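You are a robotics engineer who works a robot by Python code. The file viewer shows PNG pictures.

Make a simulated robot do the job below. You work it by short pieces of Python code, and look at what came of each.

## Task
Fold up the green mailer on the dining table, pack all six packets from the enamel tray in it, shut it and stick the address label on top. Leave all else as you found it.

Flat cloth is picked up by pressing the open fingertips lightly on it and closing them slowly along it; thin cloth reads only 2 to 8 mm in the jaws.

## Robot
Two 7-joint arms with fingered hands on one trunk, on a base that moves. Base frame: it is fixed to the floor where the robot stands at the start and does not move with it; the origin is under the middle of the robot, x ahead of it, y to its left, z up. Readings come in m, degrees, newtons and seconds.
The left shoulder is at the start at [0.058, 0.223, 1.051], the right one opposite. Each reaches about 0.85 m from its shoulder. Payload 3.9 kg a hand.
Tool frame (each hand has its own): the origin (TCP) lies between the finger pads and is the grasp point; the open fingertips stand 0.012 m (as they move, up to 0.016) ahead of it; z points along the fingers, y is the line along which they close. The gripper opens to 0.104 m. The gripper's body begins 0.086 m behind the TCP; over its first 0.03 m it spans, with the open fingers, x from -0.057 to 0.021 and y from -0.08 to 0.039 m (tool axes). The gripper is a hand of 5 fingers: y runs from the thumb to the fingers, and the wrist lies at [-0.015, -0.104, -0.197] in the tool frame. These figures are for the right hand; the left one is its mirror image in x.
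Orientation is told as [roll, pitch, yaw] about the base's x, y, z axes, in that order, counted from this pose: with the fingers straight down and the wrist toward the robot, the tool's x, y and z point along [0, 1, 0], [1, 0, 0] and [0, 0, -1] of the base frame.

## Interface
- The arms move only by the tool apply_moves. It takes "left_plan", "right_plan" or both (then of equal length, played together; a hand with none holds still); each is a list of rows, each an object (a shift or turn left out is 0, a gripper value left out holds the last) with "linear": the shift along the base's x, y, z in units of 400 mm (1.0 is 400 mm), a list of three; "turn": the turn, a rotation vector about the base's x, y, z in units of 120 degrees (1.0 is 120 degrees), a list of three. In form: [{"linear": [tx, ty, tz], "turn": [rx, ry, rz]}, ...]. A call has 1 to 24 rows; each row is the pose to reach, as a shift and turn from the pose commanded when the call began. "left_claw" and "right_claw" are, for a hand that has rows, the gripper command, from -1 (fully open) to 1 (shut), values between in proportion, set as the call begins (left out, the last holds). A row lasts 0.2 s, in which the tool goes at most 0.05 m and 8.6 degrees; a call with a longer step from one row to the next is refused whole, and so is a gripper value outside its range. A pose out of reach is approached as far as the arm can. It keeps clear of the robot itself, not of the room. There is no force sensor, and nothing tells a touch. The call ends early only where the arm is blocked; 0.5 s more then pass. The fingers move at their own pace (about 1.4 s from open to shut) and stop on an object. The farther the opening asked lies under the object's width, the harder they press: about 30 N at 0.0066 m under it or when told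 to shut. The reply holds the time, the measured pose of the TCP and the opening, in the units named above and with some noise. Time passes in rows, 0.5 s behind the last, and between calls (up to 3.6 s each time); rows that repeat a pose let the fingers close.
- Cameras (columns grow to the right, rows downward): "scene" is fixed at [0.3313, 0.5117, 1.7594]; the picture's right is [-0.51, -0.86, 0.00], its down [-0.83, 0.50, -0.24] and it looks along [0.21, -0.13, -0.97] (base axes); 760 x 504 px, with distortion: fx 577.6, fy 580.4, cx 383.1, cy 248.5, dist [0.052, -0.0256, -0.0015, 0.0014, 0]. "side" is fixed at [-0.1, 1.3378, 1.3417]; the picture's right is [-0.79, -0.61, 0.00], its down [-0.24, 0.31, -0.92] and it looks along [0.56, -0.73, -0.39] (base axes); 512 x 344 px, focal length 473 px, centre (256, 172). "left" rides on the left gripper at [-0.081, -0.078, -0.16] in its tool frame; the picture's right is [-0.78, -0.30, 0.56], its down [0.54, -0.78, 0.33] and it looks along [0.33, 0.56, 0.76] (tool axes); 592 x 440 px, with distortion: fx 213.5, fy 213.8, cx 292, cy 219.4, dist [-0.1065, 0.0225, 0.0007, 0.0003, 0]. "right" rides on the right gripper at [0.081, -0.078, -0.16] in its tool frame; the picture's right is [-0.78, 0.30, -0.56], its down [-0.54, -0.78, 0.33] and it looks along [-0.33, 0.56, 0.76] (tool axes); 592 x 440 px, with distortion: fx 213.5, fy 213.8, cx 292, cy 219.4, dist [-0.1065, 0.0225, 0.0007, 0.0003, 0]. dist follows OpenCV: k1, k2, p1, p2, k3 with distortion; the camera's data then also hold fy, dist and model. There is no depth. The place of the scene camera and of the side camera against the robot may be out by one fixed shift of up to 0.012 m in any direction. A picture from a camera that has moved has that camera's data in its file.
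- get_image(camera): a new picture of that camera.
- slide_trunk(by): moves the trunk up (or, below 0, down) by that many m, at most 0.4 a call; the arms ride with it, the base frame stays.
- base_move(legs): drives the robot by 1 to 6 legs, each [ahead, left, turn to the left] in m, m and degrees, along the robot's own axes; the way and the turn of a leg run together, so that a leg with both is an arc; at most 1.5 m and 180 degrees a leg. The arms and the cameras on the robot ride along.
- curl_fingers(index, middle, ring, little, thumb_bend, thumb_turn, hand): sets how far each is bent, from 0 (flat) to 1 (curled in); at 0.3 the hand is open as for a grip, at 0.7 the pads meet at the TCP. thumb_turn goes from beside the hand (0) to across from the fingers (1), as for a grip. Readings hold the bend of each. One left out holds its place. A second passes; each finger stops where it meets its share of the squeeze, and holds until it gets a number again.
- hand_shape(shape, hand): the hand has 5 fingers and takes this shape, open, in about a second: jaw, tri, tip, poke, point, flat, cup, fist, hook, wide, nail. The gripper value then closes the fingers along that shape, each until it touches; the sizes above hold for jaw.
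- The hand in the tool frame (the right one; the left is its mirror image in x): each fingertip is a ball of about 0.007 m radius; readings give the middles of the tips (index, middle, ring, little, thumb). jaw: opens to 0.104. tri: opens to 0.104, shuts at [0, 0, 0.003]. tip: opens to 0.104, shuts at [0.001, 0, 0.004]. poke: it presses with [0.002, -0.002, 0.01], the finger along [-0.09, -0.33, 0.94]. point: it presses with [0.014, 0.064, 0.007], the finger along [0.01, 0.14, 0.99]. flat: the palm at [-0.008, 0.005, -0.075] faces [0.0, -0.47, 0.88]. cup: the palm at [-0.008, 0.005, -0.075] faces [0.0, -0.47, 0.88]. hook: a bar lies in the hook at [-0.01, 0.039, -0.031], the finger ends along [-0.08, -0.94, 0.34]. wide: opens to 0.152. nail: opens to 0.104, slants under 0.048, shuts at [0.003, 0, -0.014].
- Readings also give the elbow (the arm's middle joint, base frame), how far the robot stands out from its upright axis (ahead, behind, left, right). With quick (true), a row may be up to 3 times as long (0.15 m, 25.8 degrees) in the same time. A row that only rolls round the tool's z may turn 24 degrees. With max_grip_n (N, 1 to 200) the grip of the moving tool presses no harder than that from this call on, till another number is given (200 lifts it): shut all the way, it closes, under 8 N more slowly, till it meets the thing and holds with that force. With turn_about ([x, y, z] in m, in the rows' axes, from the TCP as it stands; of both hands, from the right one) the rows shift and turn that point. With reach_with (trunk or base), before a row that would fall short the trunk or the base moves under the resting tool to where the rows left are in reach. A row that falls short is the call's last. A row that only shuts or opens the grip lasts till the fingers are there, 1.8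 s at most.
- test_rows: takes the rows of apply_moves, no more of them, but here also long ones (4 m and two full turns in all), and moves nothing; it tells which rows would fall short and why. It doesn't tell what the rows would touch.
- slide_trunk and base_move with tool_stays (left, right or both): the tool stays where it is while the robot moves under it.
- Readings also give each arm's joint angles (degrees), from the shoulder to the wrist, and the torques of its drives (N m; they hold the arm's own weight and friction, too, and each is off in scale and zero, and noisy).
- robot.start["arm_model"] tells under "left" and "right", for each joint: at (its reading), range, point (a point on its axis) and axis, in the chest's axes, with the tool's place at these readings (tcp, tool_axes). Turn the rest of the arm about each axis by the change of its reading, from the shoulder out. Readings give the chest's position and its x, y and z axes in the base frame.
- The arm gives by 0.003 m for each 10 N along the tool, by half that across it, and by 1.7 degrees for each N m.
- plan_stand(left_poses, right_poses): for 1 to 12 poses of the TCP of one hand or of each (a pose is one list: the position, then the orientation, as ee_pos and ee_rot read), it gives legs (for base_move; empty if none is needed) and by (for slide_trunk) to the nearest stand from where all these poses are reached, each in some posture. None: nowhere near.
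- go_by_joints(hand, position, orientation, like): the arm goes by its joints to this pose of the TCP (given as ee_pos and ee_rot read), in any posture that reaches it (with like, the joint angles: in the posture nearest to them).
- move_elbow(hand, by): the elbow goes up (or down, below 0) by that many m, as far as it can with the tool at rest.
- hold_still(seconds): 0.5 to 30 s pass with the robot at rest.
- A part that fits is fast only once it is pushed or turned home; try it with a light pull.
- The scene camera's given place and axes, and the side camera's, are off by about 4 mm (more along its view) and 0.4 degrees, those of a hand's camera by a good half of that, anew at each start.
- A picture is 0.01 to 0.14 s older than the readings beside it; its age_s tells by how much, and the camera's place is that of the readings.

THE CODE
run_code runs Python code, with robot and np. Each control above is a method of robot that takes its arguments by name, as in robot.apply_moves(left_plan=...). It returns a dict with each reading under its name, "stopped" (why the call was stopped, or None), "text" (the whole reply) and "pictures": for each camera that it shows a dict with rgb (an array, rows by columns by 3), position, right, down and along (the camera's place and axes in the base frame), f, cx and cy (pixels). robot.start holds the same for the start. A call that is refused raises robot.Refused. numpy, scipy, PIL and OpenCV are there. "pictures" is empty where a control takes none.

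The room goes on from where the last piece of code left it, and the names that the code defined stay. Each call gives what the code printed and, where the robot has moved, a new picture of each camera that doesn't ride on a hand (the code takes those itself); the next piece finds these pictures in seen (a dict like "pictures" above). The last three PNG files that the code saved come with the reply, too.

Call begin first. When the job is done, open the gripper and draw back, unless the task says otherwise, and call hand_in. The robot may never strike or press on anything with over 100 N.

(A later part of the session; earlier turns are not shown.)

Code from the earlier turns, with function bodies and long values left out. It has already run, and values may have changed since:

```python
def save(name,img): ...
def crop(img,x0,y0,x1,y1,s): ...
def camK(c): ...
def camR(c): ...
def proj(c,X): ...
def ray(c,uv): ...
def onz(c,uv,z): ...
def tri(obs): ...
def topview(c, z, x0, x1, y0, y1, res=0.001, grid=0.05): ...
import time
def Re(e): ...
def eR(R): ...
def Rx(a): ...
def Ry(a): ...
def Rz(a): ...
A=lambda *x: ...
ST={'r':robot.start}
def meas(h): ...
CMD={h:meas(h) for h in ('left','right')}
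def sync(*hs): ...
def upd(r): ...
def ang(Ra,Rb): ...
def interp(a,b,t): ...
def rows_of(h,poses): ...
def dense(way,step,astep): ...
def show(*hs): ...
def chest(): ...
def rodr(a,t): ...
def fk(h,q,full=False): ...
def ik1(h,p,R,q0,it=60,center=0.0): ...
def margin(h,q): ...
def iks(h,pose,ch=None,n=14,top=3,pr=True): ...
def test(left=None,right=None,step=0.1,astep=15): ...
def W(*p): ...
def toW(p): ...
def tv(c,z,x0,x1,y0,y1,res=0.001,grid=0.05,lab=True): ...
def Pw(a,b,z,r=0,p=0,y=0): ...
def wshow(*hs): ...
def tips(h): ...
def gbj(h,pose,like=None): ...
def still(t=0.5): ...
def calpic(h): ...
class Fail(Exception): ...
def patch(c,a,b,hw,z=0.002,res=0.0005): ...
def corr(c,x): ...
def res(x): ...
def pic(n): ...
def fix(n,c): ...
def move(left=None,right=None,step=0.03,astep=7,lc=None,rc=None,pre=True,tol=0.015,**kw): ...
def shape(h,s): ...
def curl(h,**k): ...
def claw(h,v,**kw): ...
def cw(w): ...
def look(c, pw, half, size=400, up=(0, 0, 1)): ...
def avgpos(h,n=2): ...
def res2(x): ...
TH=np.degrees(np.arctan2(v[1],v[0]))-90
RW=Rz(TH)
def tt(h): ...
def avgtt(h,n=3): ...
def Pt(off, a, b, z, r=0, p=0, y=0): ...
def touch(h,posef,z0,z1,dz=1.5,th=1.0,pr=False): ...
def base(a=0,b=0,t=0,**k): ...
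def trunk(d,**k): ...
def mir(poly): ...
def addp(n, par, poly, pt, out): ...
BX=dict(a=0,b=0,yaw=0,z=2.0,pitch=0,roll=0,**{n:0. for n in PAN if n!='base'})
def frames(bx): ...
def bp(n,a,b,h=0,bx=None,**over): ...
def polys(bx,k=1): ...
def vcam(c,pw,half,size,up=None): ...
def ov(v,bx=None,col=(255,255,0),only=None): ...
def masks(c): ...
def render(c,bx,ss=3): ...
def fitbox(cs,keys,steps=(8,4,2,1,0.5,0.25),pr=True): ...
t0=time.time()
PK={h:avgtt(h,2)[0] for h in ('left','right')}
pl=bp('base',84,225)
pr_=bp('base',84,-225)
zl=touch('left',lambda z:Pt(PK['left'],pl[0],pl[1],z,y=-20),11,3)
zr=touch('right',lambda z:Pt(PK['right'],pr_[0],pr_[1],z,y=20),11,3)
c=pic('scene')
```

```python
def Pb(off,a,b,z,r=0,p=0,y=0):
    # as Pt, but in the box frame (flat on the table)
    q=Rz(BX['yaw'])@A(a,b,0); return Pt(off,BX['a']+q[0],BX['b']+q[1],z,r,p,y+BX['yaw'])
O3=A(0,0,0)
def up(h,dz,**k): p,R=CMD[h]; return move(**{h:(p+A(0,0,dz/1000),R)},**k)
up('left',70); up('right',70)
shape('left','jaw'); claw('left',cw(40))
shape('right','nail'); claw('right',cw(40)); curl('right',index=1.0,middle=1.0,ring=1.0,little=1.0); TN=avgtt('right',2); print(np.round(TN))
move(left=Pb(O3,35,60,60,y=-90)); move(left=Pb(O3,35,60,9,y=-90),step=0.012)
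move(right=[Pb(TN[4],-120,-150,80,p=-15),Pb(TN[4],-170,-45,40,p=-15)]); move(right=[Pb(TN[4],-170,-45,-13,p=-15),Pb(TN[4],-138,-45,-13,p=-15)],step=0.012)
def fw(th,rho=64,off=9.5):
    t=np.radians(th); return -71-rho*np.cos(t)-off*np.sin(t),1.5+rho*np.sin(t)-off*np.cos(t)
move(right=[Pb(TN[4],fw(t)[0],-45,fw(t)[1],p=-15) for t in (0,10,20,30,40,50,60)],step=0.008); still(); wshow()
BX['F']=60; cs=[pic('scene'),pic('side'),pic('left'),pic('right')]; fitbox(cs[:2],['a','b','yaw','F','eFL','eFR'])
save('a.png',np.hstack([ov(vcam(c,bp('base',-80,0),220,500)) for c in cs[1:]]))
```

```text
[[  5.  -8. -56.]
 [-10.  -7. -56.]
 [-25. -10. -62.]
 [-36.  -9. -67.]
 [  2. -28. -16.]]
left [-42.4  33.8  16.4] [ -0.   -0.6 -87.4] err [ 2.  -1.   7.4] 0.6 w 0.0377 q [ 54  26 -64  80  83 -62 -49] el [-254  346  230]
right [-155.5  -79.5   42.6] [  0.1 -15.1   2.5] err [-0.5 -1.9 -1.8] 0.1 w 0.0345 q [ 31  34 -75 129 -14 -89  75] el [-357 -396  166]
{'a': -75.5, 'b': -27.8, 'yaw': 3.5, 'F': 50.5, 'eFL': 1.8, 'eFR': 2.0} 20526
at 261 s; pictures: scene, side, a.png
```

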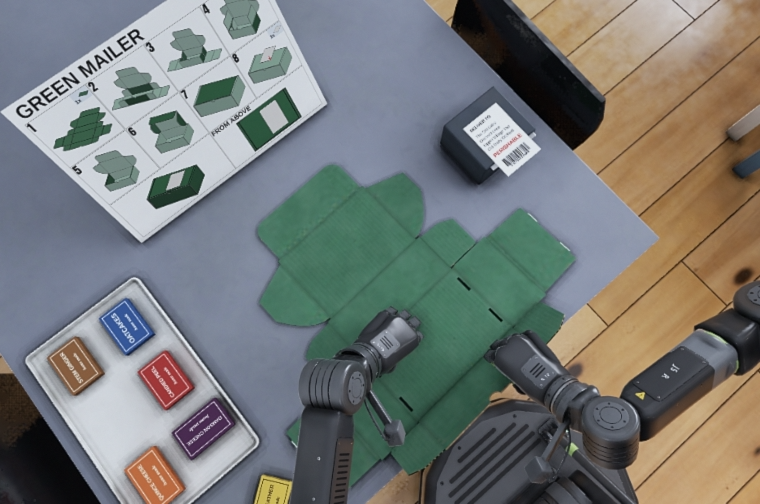

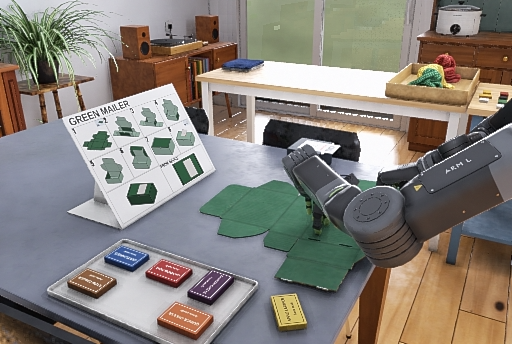

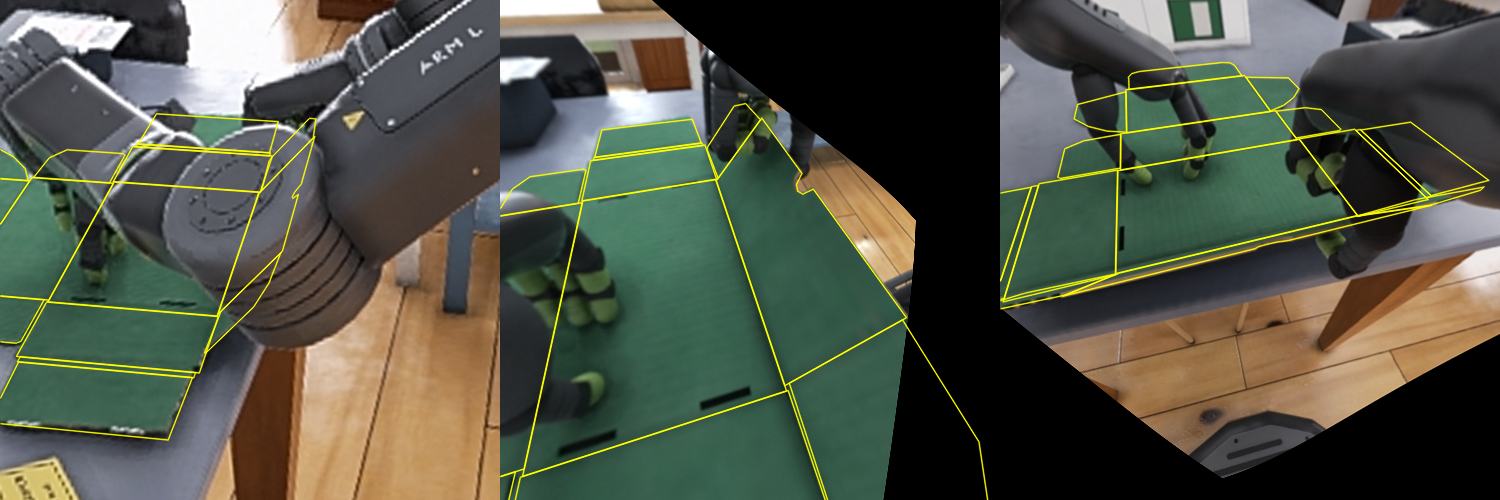

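```python
print(np.round(tt('right')[4]))
def fwall(ts,step=0.008,p=-15): move(right=[Pb(TN[4],fw(t)[0],-45,fw(t)[1],p=p) for t in ts],step=step); still()
fwall([45,30,15,0]); cs=[pic('scene'),pic('left'),pic('right')]; fitbox(cs,['F','a','b','yaw'])
i1=ov(vcam(cs[2],bp('base',-80,0),220,500))
fwall([20,40,60,75,90,100]); BX['F']=90; cs=[pic('scene'),pic('left'),pic('right')]; fitbox(cs,['F','a','b','yaw','pitch','z'])
i2=ov(vcam(cs[2],bp('base',-80,0),220,500))
fwall([80,60,40,20]); cs=[pic('scene'),pic('left'),pic('right')]; BX.update(pitch=0,z=2,F=60); fitbox(cs,['F','a','b','yaw'])
i3=ov(vcam(cs[2],bp('base',-80,0),220,500))
save('a.png',np.hstack([i1,i2,i3]))
```

```text
[  0. -30. -14.]
{'F': 62.0, 'a': -76.5, 'b': -23.2, 'yaw': 3.2} 56383
{'F': 95.5, 'a': -74.2, 'b': -21.8, 'yaw': 4.7, 'pitch': -0.4, 'z': 2.2} 31413
{'F': 31.8, 'a': -72.5, 'b': -21.8, 'yaw': 4.8} 30949
at 272 s; pictures: scene, side, a.png
```

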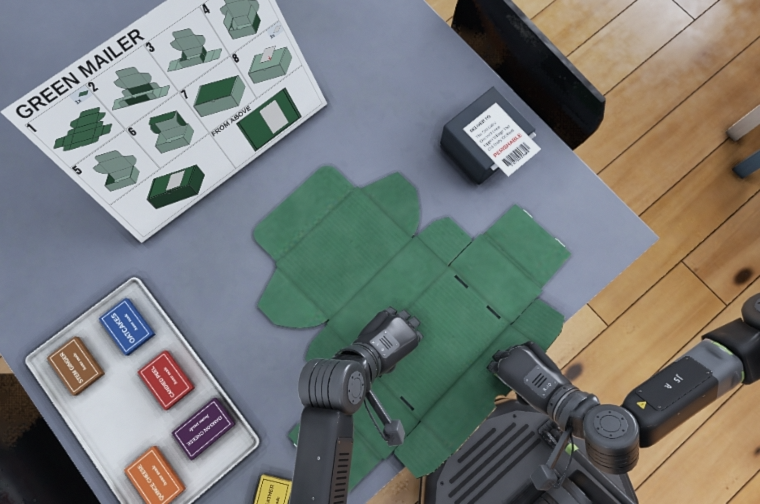

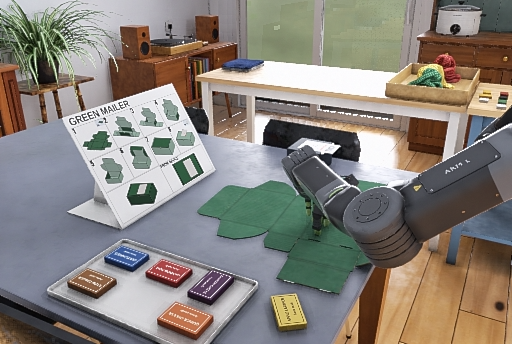

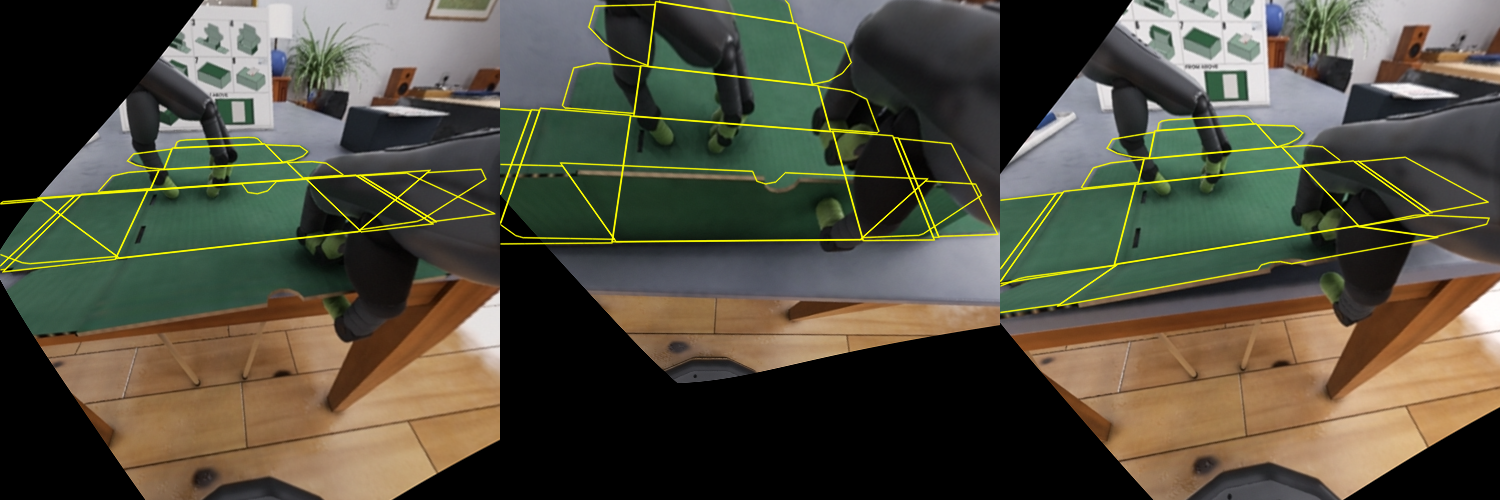

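```python
move(left=(CMD['left'][0]-A(0,0,0.004),CMD['left'][1]),pre=False,tol=0.02)
fwall([40,60,80,100,115,130,140,150],p=-10); wshow('right'); print(np.round(tips('right')[4]),np.round(tt('right')[4]))
BX['F']=145; cs=[pic('scene'),pic('left'),pic('right')]; fitbox(cs,['a','b','yaw'])
i1=ov(vcam(cs[2],bp('base',-40,0),200,500)); i2=ov(vcam(cs[1],bp('base',-40,0),160,500))
still(2)
fwall([135,120,105],p=-10)
move(right=[Pb(TN[4],-95,-45,100,p=-10),Pb(TN[4],-150,-45,125,p=-10)],step=0.01); still()
BX['F']=90; cs=[pic('scene'),pic('left'),pic('right')]; fitbox(cs,['F','a','b','yaw'])
i3=ov(vcam(cs[2],bp('base',-80,0),220,500))
save('a.png',np.hstack([i1,i2,i3]))
```

```text
right [-61.5 -67.7  40.1] [ 0.4 -9.7  4.9] err [-2.6  0.4  8.8] 0.5 w 0.0343 q [ 41  29 -68 112   5 -78  67] el [-309 -375  185]
[-93. -70.  50.] [  1. -29. -15.]
{'a': -70.5, 'b': -19.2, 'yaw': 6.6} 34783
{'F': 104.8, 'a': -69.5, 'b': -21.2, 'yaw': 6.8} 32973
at 286 s; pictures: scene, side, a.png
```

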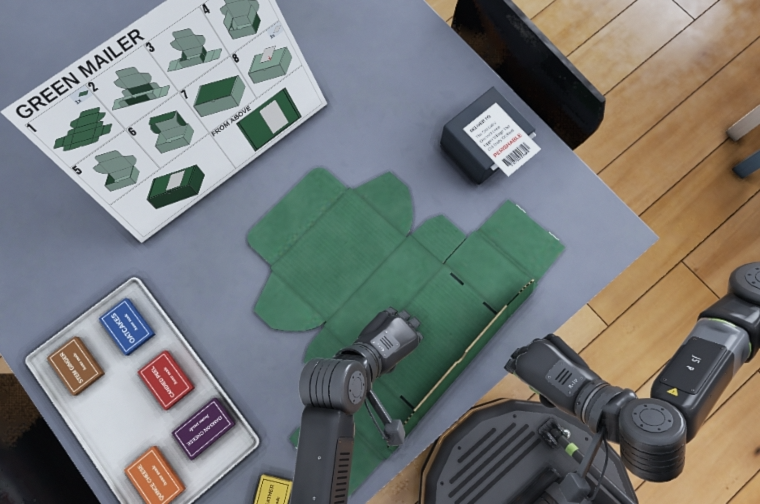

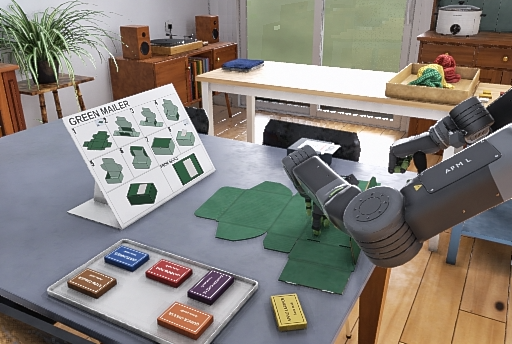

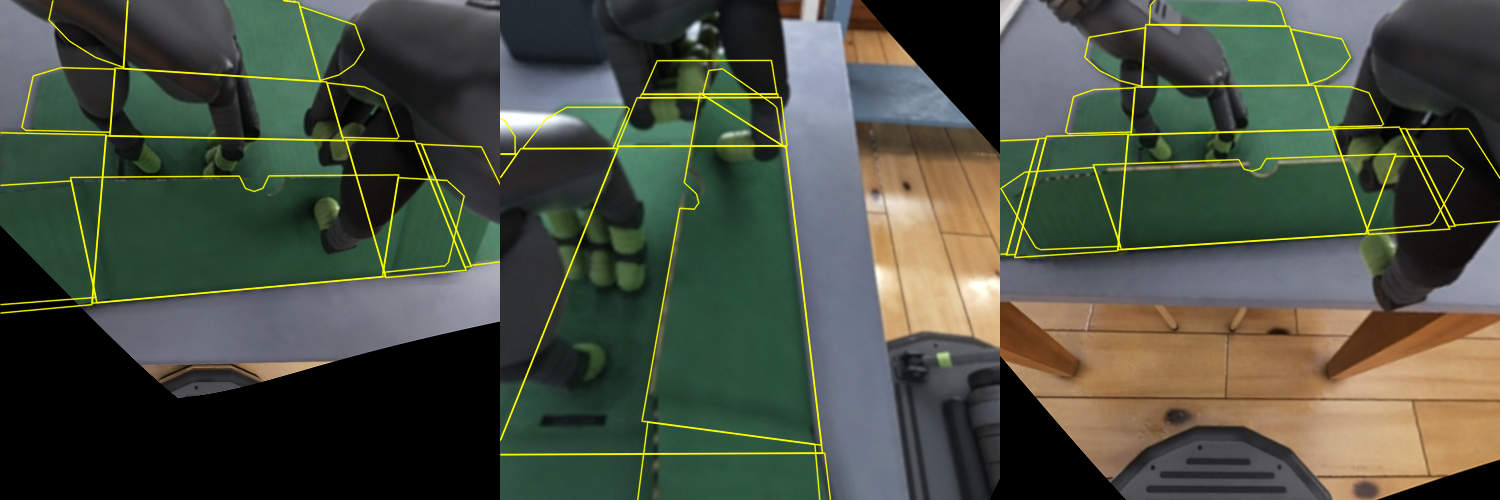

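```python
up('left',80,tol=0.03); move(left=Pw(-60,300,200,y=-45),right=Pw(-150,-250,180,y=30))
still(10)
cs=[pic('scene'),pic('side')]; fitbox(cs[:1],['a','b','yaw']); fitbox(cs,['F','eFL','eFR'])
save('a.png',np.hstack([ov(vcam(cs[0],bp('base',30,0),300,700)),ov(vcam(cs[1],bp('base',0,0),250,700))]))
def standch(a,b,hd,z=412):
    pit=np.interp(z,[180,296,412,492],[20,9.6,2.3,0.2]); return W(a/1000,b/1000,z/1000),RW@Rz(hd)@Ry(pit)
QN=np.array([55,35,-60,100,45,-70,20.])
def reach(h,poses,ch,q0=None):
    c,Rc=ch; q=QN if q0 is None else q0; ms=[]
    for p,R in poses:
        q,e=ik1(h,Rc.T@(p-c),Rc.T@R,q,center=0.5)
        m=margin(h,q) if e<1e-3 else -e*1000
        ms.append(min(m,q[3]-15))
    return np.array(ms)
def beststand(left=(),right=(),As=(-560,-500,-440,-380),Bs=(-120,0,120),Hs=(-30,-15,0,15,30),Zs=(412,),top=5):
    o=[]
    for a in As:
      for b in Bs:
        for hd in Hs:
          for z in Zs:
            ch=standch(a,b,hd,z); ml=reach('left',left,ch) if left else [99]; mr=reach('right',right,ch) if right else [99]
            o.append((min(min(ml),min(mr)),a,b,hd,z,np.round(ml),np.round(mr)))
    o.sort(key=lambda t:-t[0])
    for t in o[:top]: print(round(t[0]),*t[1:])
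IX=A(-13,96,-24)
def bw(th,rho=76,off=9.5):
    t=np.radians(th); return 71+rho*np.cos(t)+off*np.sin(t),1.5+rho*np.sin(t)-off*np.cos(t)
Ls=[Pb(IX,160,200,12,y=-110)]+[Pb(IX,bw(t)[0],85,max(10,bw(t)[1]),y=-110) for t in (0,90,135)]
Rs=[Pb(O3,-60,-10,62,p=10),Pb(O3,-55,-10,150,p=10),Pb(O3,-10,-60,12,y=70)]
t0=time.time(); beststand(Ls,Rs); print(time.time()-t0)
```

```text
Traceback (most recent call last):
  File "code32", line 2, in <module>
    up('left',80,tol=0.03); move(left=Pw(-60,300,200,y=-45),right=Pw(-150,-250,180,y=30))
                            ~~~~^^^^^^^^^^^^^^^^^^^^^^^^^^^^^^^^^^^^^^^^^^^^^^^^^^^^^^^^^
  File "code14", line 18, in move
    raise Fail('PRETEST n=%d: '%len(idx)+'\n'.join(l for l in t.split('\n') if 'fingertips at' not in l))
Fail: PRETEST n=10: right hand would fall short: row 3, 4 (row 3: joint 4 at its end (1 is at the shoulder); short by 0.019 m and 3.0 degrees; another posture of the arm reaches the last pose; with reach_with the robot looks for a place from which the rows are in reach)
at 287 s; pictures: scene, side
```

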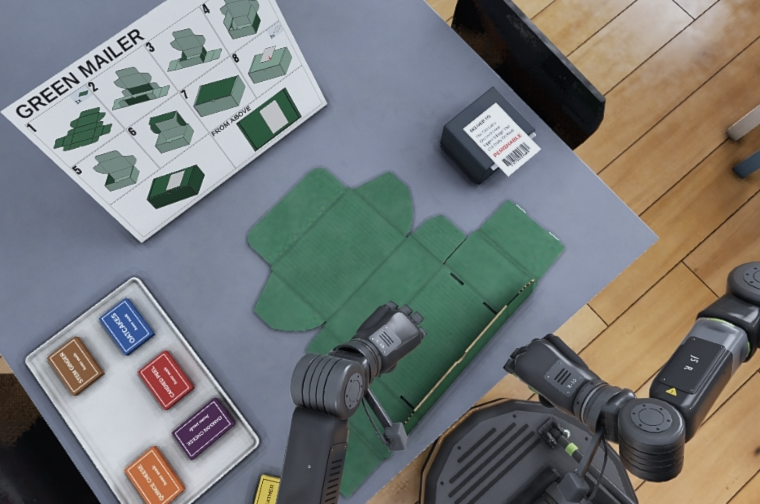

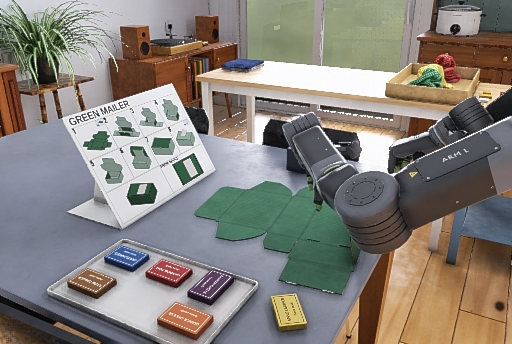

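```python
move(left=[Pw(-40,150,150,y=-70),Pw(-60,300,200,y=-45)],right=[Pw(-110,-90,150,y=20),Pw(-90,-260,180,y=30)])
still(10)
cs=[pic('scene'),pic('side')]; fitbox(cs[:1],['a','b','yaw']); fitbox(cs,['F','eFL','eFR'])
save('a.png',np.hstack([ov(vcam(cs[0],bp('base',30,0),300,700)),ov(vcam(cs[1],bp('base',0,0),250,700))]))
def standch(a,b,hd,z=412):
    pit=np.interp(z,[180,296,412,492],[20,9.6,2.3,0.2]); return W(a/1000,b/1000,z/1000),RW@Rz(hd)@Ry(pit)
QN=np.array([55,35,-60,100,45,-70,20.])
def reach(h,poses,ch,q0=None):
    c,Rc=ch; q=QN if q0 is None else q0; ms=[]
    for p,R in poses:
        q,e=ik1(h,Rc.T@(p-c),Rc.T@R,q,center=0.5)
        m=margin(h,q) if e<1e-3 else -e*1000
        ms.append(min(m,q[3]-15))
    return np.array(ms)
def beststand(left=(),right=(),As=(-560,-500,-440,-380),Bs=(-120,0,120),Hs=(-30,-15,0,15,30),Zs=(412,),top=5):
    o=[]
    for a in As:
      for b in Bs:
        for hd in Hs:
          for z in Zs:
            ch=standch(a,b,hd,z); ml=reach('left',left,ch) if left else [99]; mr=reach('right',right,ch) if right else [99]
            o.append((min(min(ml),min(mr)),a,b,hd,z,np.round(ml),np.round(mr)))
    o.sort(key=lambda t:-t[0])
    for t in o[:top]: print(round(t[0]),*t[1:])
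IX=A(-13,96,-24)
def bw(th,rho=76,off=9.5):
    t=np.radians(th); return 71+rho*np.cos(t)+off*np.sin(t),1.5+rho*np.sin(t)-off*np.cos(t)
Ls=[Pb(IX,160,200,12,y=-110)]+[Pb(IX,bw(t)[0],85,max(10,bw(t)[1]),y=-110) for t in (0,90,135)]
Rs=[Pb(O3,-60,-10,62,p=10),Pb(O3,-55,-10,150,p=10),Pb(O3,-10,-60,12,y=70)]
t0=time.time(); beststand(Ls,Rs); print(time.time()-t0)
```

```text
{'a': -68.2, 'b': -27.8, 'yaw': 7.1} 9908
{'F': 112.8, 'eFL': 1.8, 'eFR': 2.0} 16965
34 -500 120 -30 412 [49. 52. 50. 39.] [36. 34. 38.]
25 -440 0 -30 412 [28. 46. 38. 28.] [25. 25. 34.]
24 -560 120 -30 412 [26. 28. 49. 53.] [34. 35. 24.]
22 -500 0 -30 412 [38. 48. 47. 40.] [23. 22. 27.]
21 -500 120 -15 412 [33. 32. 49. 51.] [25. 21. 59.]
20.641112565994263
at 301 s; pictures: scene, side, a.png
```

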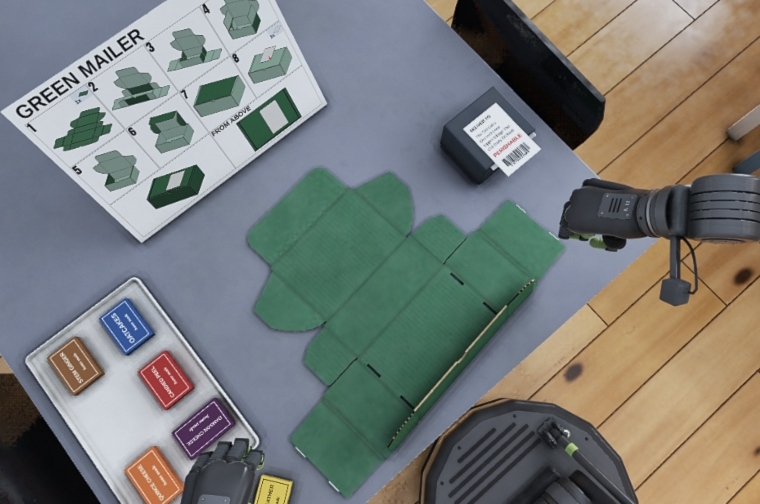

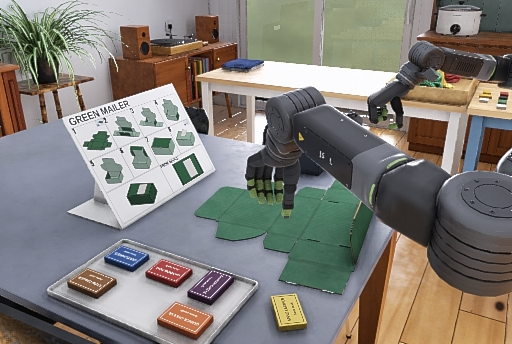

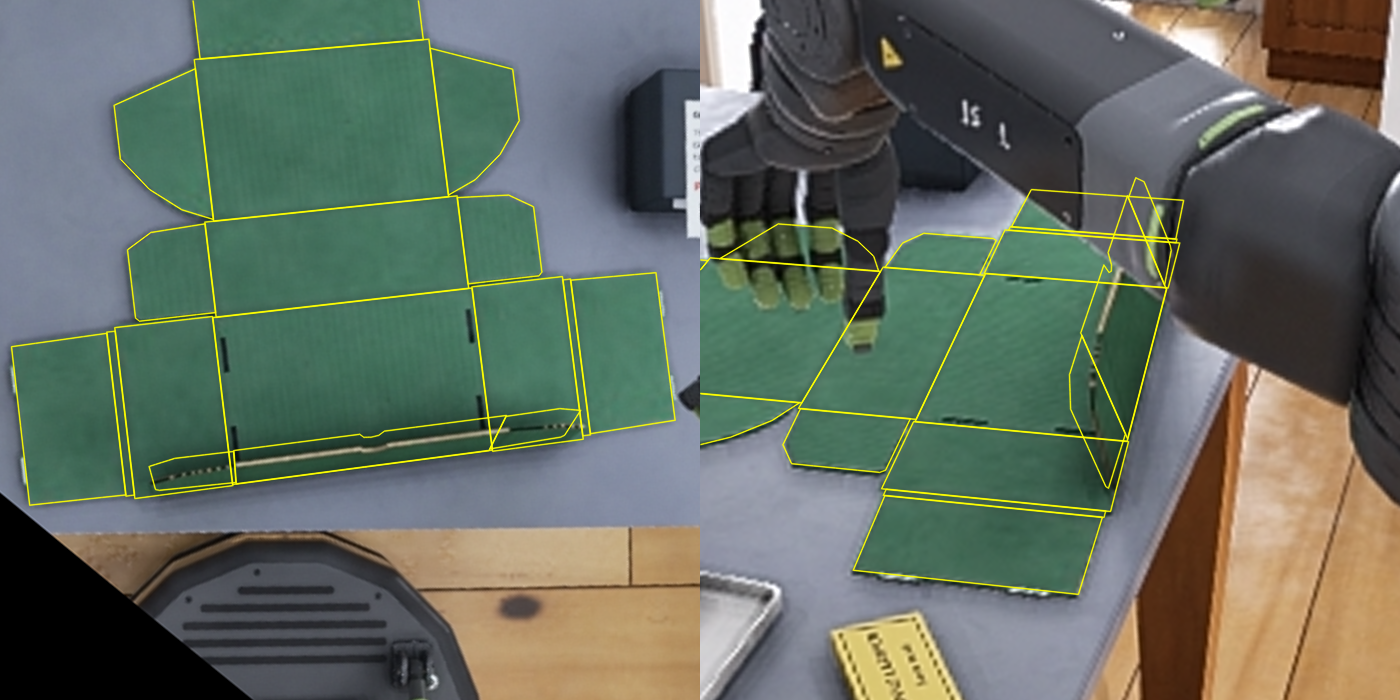

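```python
BX.update(F=104,eFL=0,eFR=0)
def gostand(a,b,hd,**k):
    r=ST['r']; x,y,h=r['robot x, y, heading']; tg=W((a+22*np.cos(np.radians(hd)))/1000,(b+22*np.sin(np.radians(hd)))/1000,0)
    d=Rz(-h)@A(tg[0]-x,tg[1]-y,0); legs=[]
    if np.linalg.norm(d)>0.008: legs.append([d[0],d[1],0])
    if abs(hd+TH-h)>1: legs.append([0,0,hd+TH-h])
    if legs: r=upd(robot.base_move(legs=legs,**k))
    still(); sync(); print('chest',np.round(toW(chest()[0])*1000),round(r['robot x, y, heading'][2]-TH,1))
gostand(-500,120,-30); wshow()
shape('right','jaw'); claw('right',cw(45))
shape('left','point'); curl('left',index=0.05); IXs=avgtt('left',2); print(np.round(IXs)); IX=IXs[0]
g=bp('F',-131,-8); print(g)
move(right=[Pt(O3,g[0]+10,g[1]-60,150,p=10,y=BX['yaw']),Pt(O3,g[0]+10,g[1],125,p=12,y=BX['yaw'])])
move(right=Pt(O3,*g,p=12,y=BX['yaw']),step=0.015)
move(left=Pb(IX,175,215,60,y=-110)); move(left=Pb(IX,172,205,14,y=-110),step=0.015); still(); wshow()
save('a.png',np.hstack([look(pic('right'),g,90,500),look(pic('left'),bp('base',120,120),160,500)]))
```

```text
chest [-498.  120.  413.] -30.2
left [ 66.6 148.9 198.3] [ -0.2   0.3 -74.7] err [0. 0. 0.] 0.0 w 0.0393 q [ 56  71 -48 107  90 -64 -15] el [-107  505  350]
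right [-236.6 -321.5  178.4] [-0.   0.1  0.3] err [0. 0. 0.] 0.0 w 0.0337 q [ 46  68 -43 122  67 -66  18] el [-630 -406  321]
[[-10.  90. -18.]
 [ 10.  -7. -57.]
 [ 25.  -9. -63.]
 [ 37.  -8. -66.]
 [-18.  30. -26.]]
[-123.3257  -42.6222   60.2177]
left [108.9 281.4  -2.7] [  -0.3   -0.1 -103.1] err [ 1.8 -0.5  0.8] 0.3 w 0.0468 q [ 38  64 -50  67 114 -68 -90] el [-119  492  292]
right [-123.5  -42.8   61.7] [ 0.1 12.1  7. ] err [-0.2 -0.2  1.5] 0.1 w 0.0457 q [ 53  15 -71 105  38 -85  41] el [-392 -278  212]
at 320 s; pictures: scene, side, a.png
```

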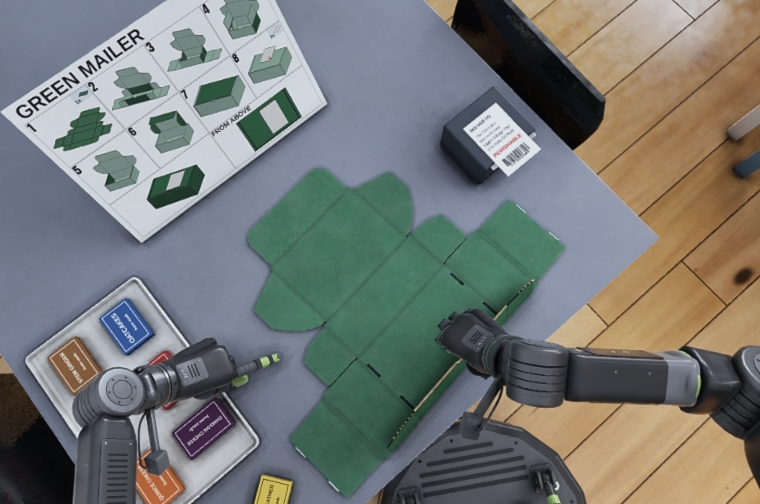

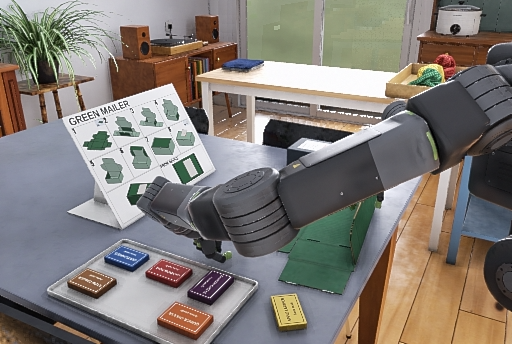

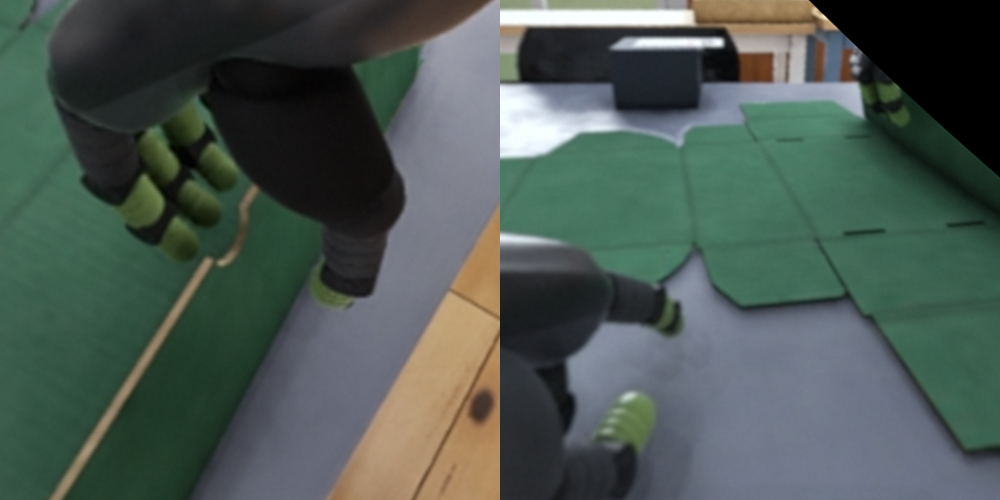

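```python
curl('left',thumb_turn=1.0,thumb_bend=1.0); move(left=Pb(IX,172,205,13,p=5,y=-110),pre=False); print(np.round(tips('left')))
claw('right',1,max_grip_n=20); still(); print(np.round(tips('right')),ST['r']['right_width'])
move(right=[Pt(O3,g[0]+8,g[1]+1,g[2]+35,p=12,y=BX['yaw']),Pt(O3,g[0]+22,g[1]+3,g[2]+75,p=15,y=BX['yaw'])],step=0.007); still(); wshow('right')
save('a.png',np.hstack([look(pic('side'),bp('base',80,0,40),260,600),look(pic('left'),bp('base',120,120,20),200,600)]))
```

```text
[[ 79. 196.  16.]
 [119. 283.  61.]
 [134. 281.  68.]
 [146. 277.  71.]
 [ 88. 251.  34.]]
[[-123.  -33.   57.]
 [-118.  -53.   59.]
 [-117.  -69.   61.]
 [-114.  -84.   74.]
 [-133.  -43.   61.]] 0.0
right [-100.7  -40.5  136.9] [-0.3 14.9  6.8] err [ 0.6 -0.9  1.7] 0.3 w 0.0 q [ 62  10 -66 102  47 -95  40] el [-349 -269  254]
at 329 s; pictures: scene, side, a.png
```

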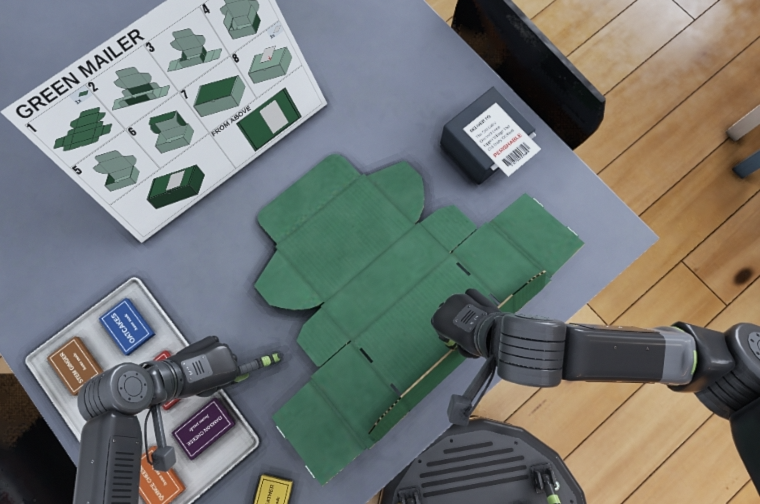

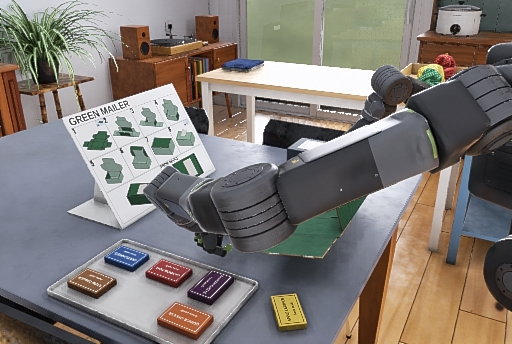

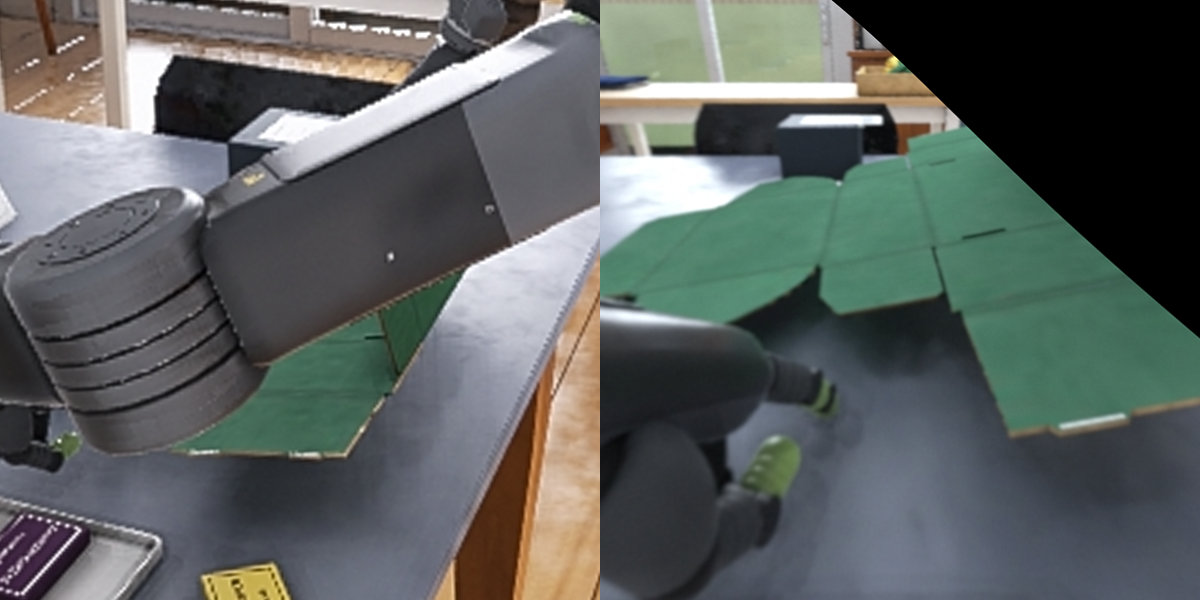

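```python
move(right=Pt(O3,-128,-28,g[2]+80,p=15,y=0),step=0.006,astep=2); still()
BX.update(a=-78,b=-20,yaw=0,pitch=10,z=68)
cs=[pic('scene'),pic('side'),pic('left')]; fitbox(cs[:2],['a','b','yaw','z','pitch','roll'])
print(bp('B',152,110),bp('dL',213,174),bp('eBL',136,177))
save('a.png',np.hstack([ov(vcam(cs[0],bp('base',80,0),300,600)),ov(vcam(cs[2],bp('base',120,120),200,600))]))
```

```text
{'a': -80, 'b': -29.2, 'yaw': -7.9, 'z': 70.2, 'pitch': 10.2, 'roll': -1.3} 17040
[82.8125 59.2501 40.8591] [150.7938 114.4404  28.6293] [ 76.1305 127.7954  42.2322]
at 331 s; pictures: scene, side, a.png
```

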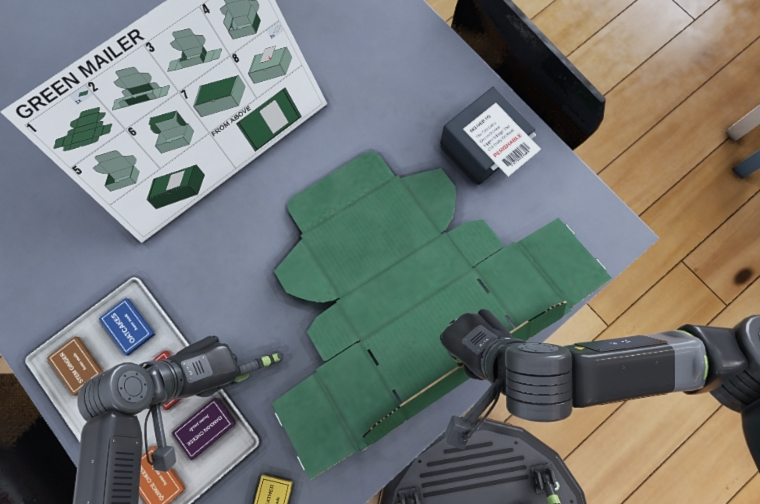

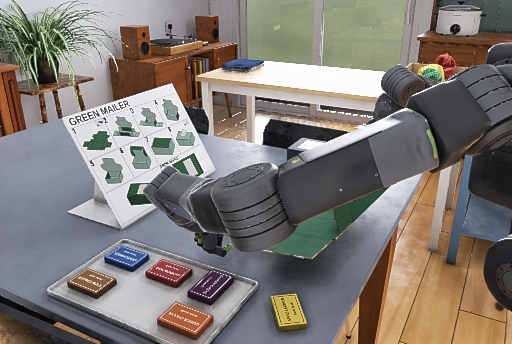

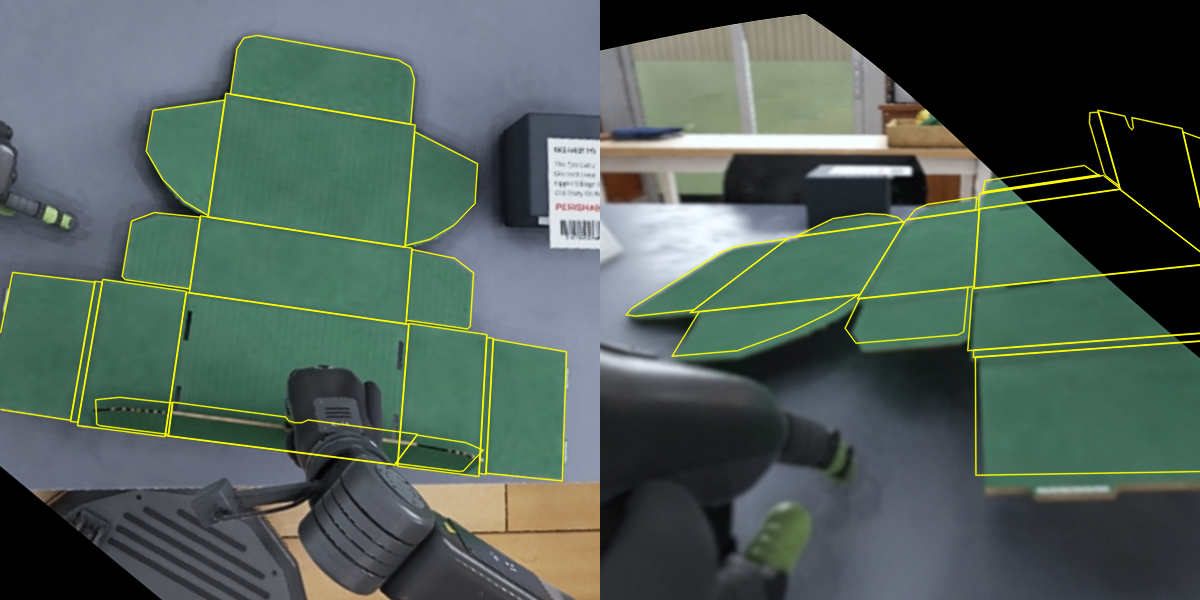

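```python
move(right=Pt(O3,-120,-28,g[2]+120,p=20,y=8),step=0.006,astep=2); still()
BX.update(yaw=0,pitch=15,z=100)
cs=[pic('scene'),pic('side'),pic('left')]; fitbox(cs[:2],['a','b','yaw','z','pitch','roll'])
v=bp('B',152,110); print(v)
move(left=[Pt(IX,v[0]+20,v[1]+70,13,p=5,y=-110),Pt(IX,v[0]-8,v[1]-25,12,p=0,y=-110)],step=0.01); still(); wshow()
cs=[pic('scene'),pic('left')]
save('a.png',np.hstack([ov(vcam(cs[0],bp('base',80,0),300,600)),ov(vcam(cs[1],bp('base',120,120),160,600))]))
```

```text
{'a': -79.5, 'b': -23.8, 'yaw': -0.6, 'z': 102.8, 'pitch': 15.6, 'roll': -1.3} 16887
[67.3861 84.6906 59.5167]
left [100.6 141.   -3.7] [  -0.3   -0.1 -109.8] err [1.2 0.6 1.8] 0.4 w 0.0442 q [ 48  49 -55  66 102 -68 -80] el [-87 409 262]
right [-122.   -28.2  182. ] [ 0.1 20.2  7.6] err [-2.  -0.2  1.8] 0.5 w 0.0 q [ 74  10 -72 102  62 -97  47] el [-324 -281  315]
at 338 s; pictures: scene, side, a.png
```

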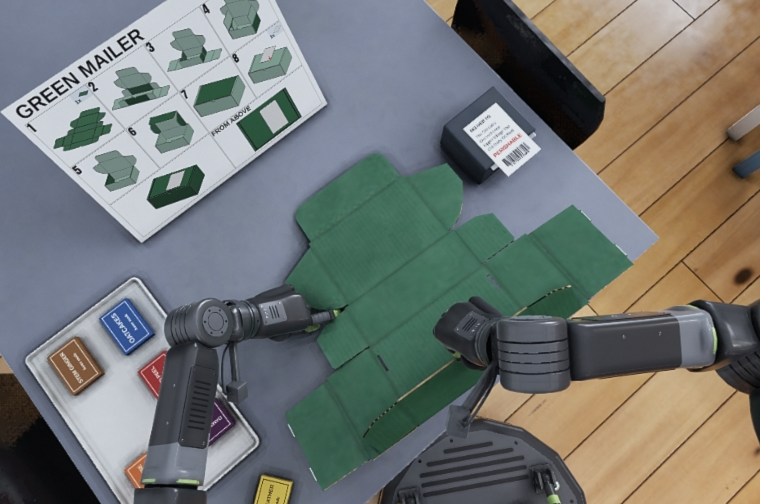

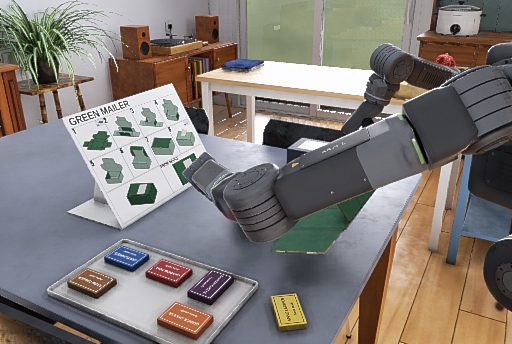

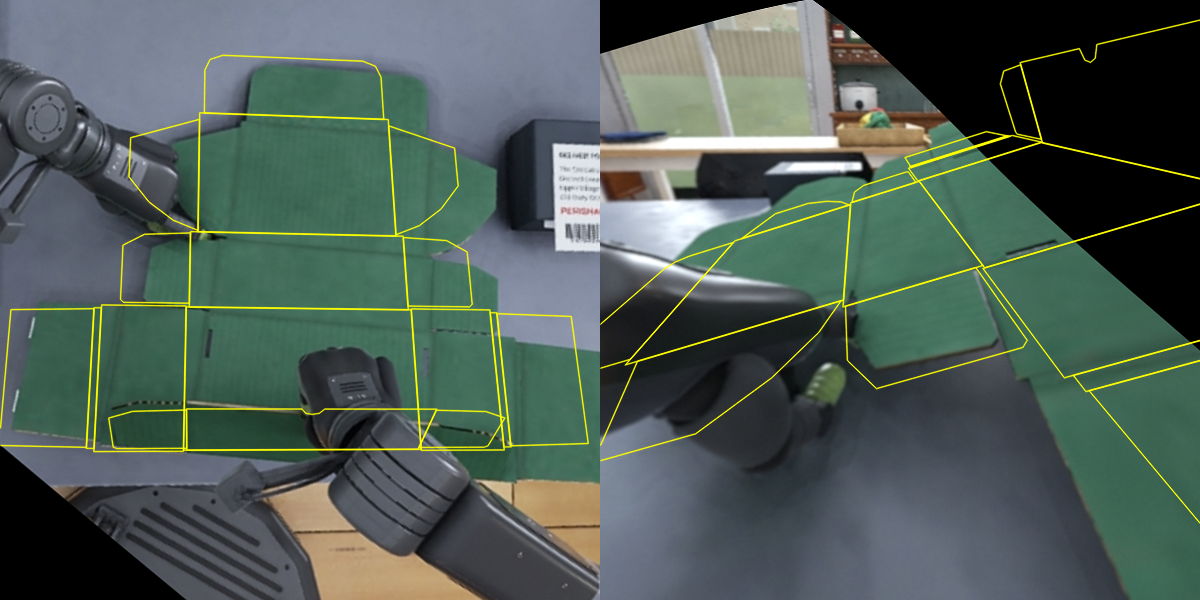

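```python
move(left=Pt(IX,v[0]+30,v[1]+115,16,p=5,y=-110),step=0.012); still()
BX.update(b=-50,roll=-8,yaw=-3)
cs=[pic('scene'),pic('side'),pic('left')]; fitbox(cs[:2],['a','b','yaw','z','pitch','roll']); fitbox(cs,['a','b','yaw','z','pitch','roll'])
print(bp('B',152,110),bp('dL',213,174),bp('dL',259,174),bp('eBL',136,177),bp('iL',66,280))
save('a.png',np.hstack([ov(vcam(cs[0],bp('base',80,0),300,600)),ov(vcam(cs[2],bp('base',120,120),200,600))]))
```

```text
{'a': -84.5, 'b': -28, 'yaw': -2.1, 'z': 101.5, 'pitch': 15.4, 'roll': -2.6} 18067
{'a': -84.5, 'b': -26.5, 'yaw': -2.2, 'z': 100.0, 'pitch': 15.4, 'roll': -3.8} 26796
[64.3248 77.4955 52.6702] [124.4797 139.0406  32.4072] [168.7993 137.2993  20.211 ] [ 50.3576 144.9486  52.6309] [-14.8588 250.3638  64.6085]
at 341 s; pictures: scene, side, a.png
```

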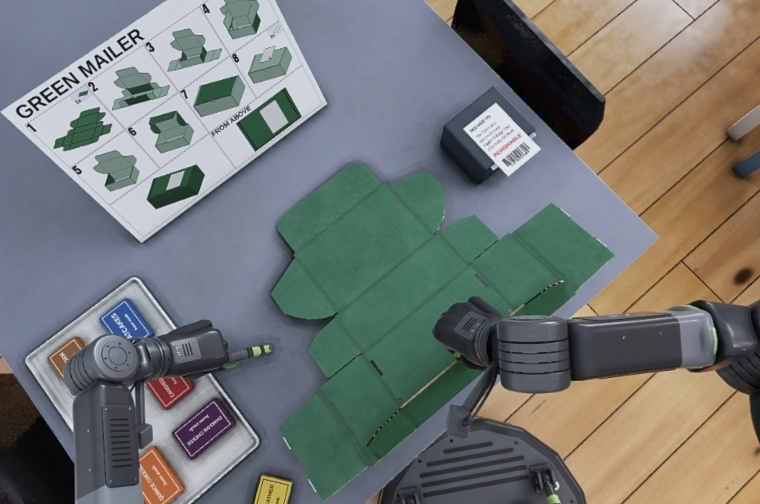

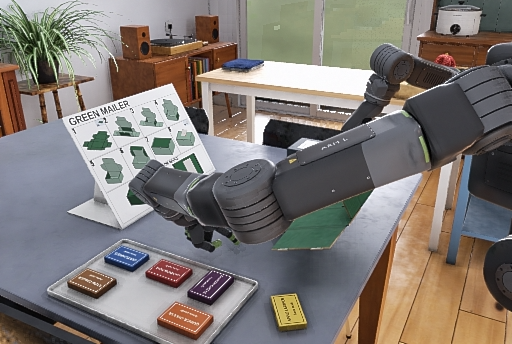

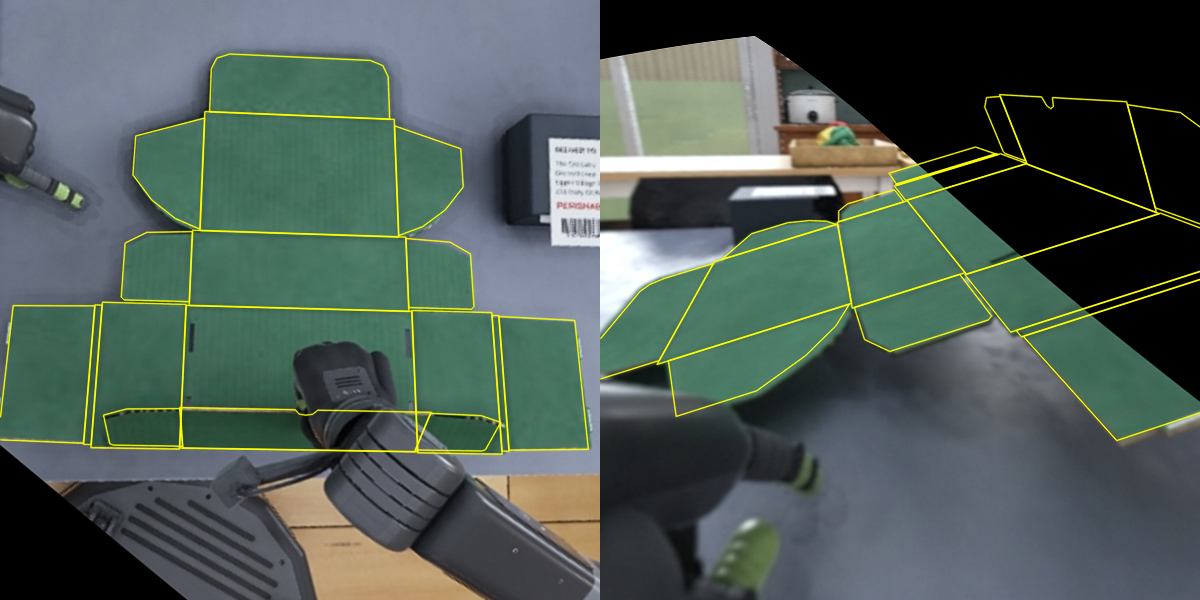

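```python
up('left',40); shape('left','flat'); FL=avgtt('left',2); print(np.round(FL)); MF=FL[1]
move(right=Pt(O3,-112,-28,g[2]+138,p=22,y=9),step=0.006,astep=2)
move(left=[Pt(MF,85,175,45,p=-15,y=-100),Pt(MF,85,175,12,p=-15,y=-100)],step=0.015); still(); print(np.round(tips('left'))); wshow('left')
move(left=Pt(MF,72,110,12,p=-15,y=-100),step=0.01); still()
cs=[pic('scene'),pic('side'),pic('left')]; BX.update(z=115,pitch=18); fitbox(cs,['a','b','yaw','z','pitch','roll'])
print(bp('B',152,110),bp('dL',213,174),bp('dL',259,174),bp('eBL',136,177),bp('iL',66,280))
save('a.png',np.hstack([ov(vcam(cs[0],bp('base',80,0),300,600)),ov(vcam(cs[2],bp('base',120,120),200,600))]))
```

```text
[[-12.  95. -24.]
 [ 11. 105. -20.]
 [ 33.  97. -24.]
 [ 56.  74. -36.]
 [-41.  55. -47.]]
[[ 66. 189.  14.]
 [ 86. 174.  12.]
 [109. 179.  14.]
 [136. 200.  20.]
 [ 47. 237.  26.]]
left [ 92.5 271.1 -33.4] [  -0.2  -14.9 -100.2] err [ 1.6 -0.9  0.7] 0.3 w 0.0 q [  29   60  -42   58  128  -69 -104] el [-135  487  259]
{'a': -76.5, 'b': -20.5, 'yaw': 0.4, 'z': 113.5, 'pitch': 18, 'roll': -2.3} 27515
[65.8288 90.5326 62.331 ] [122.5455 154.9285  41.0382] [166.2928 155.2721  26.8234] [ 49.2557 157.3506  64.718 ] [-19.4018 259.7315  82.4179]
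at 350 s; pictures: scene, side, a.png
```

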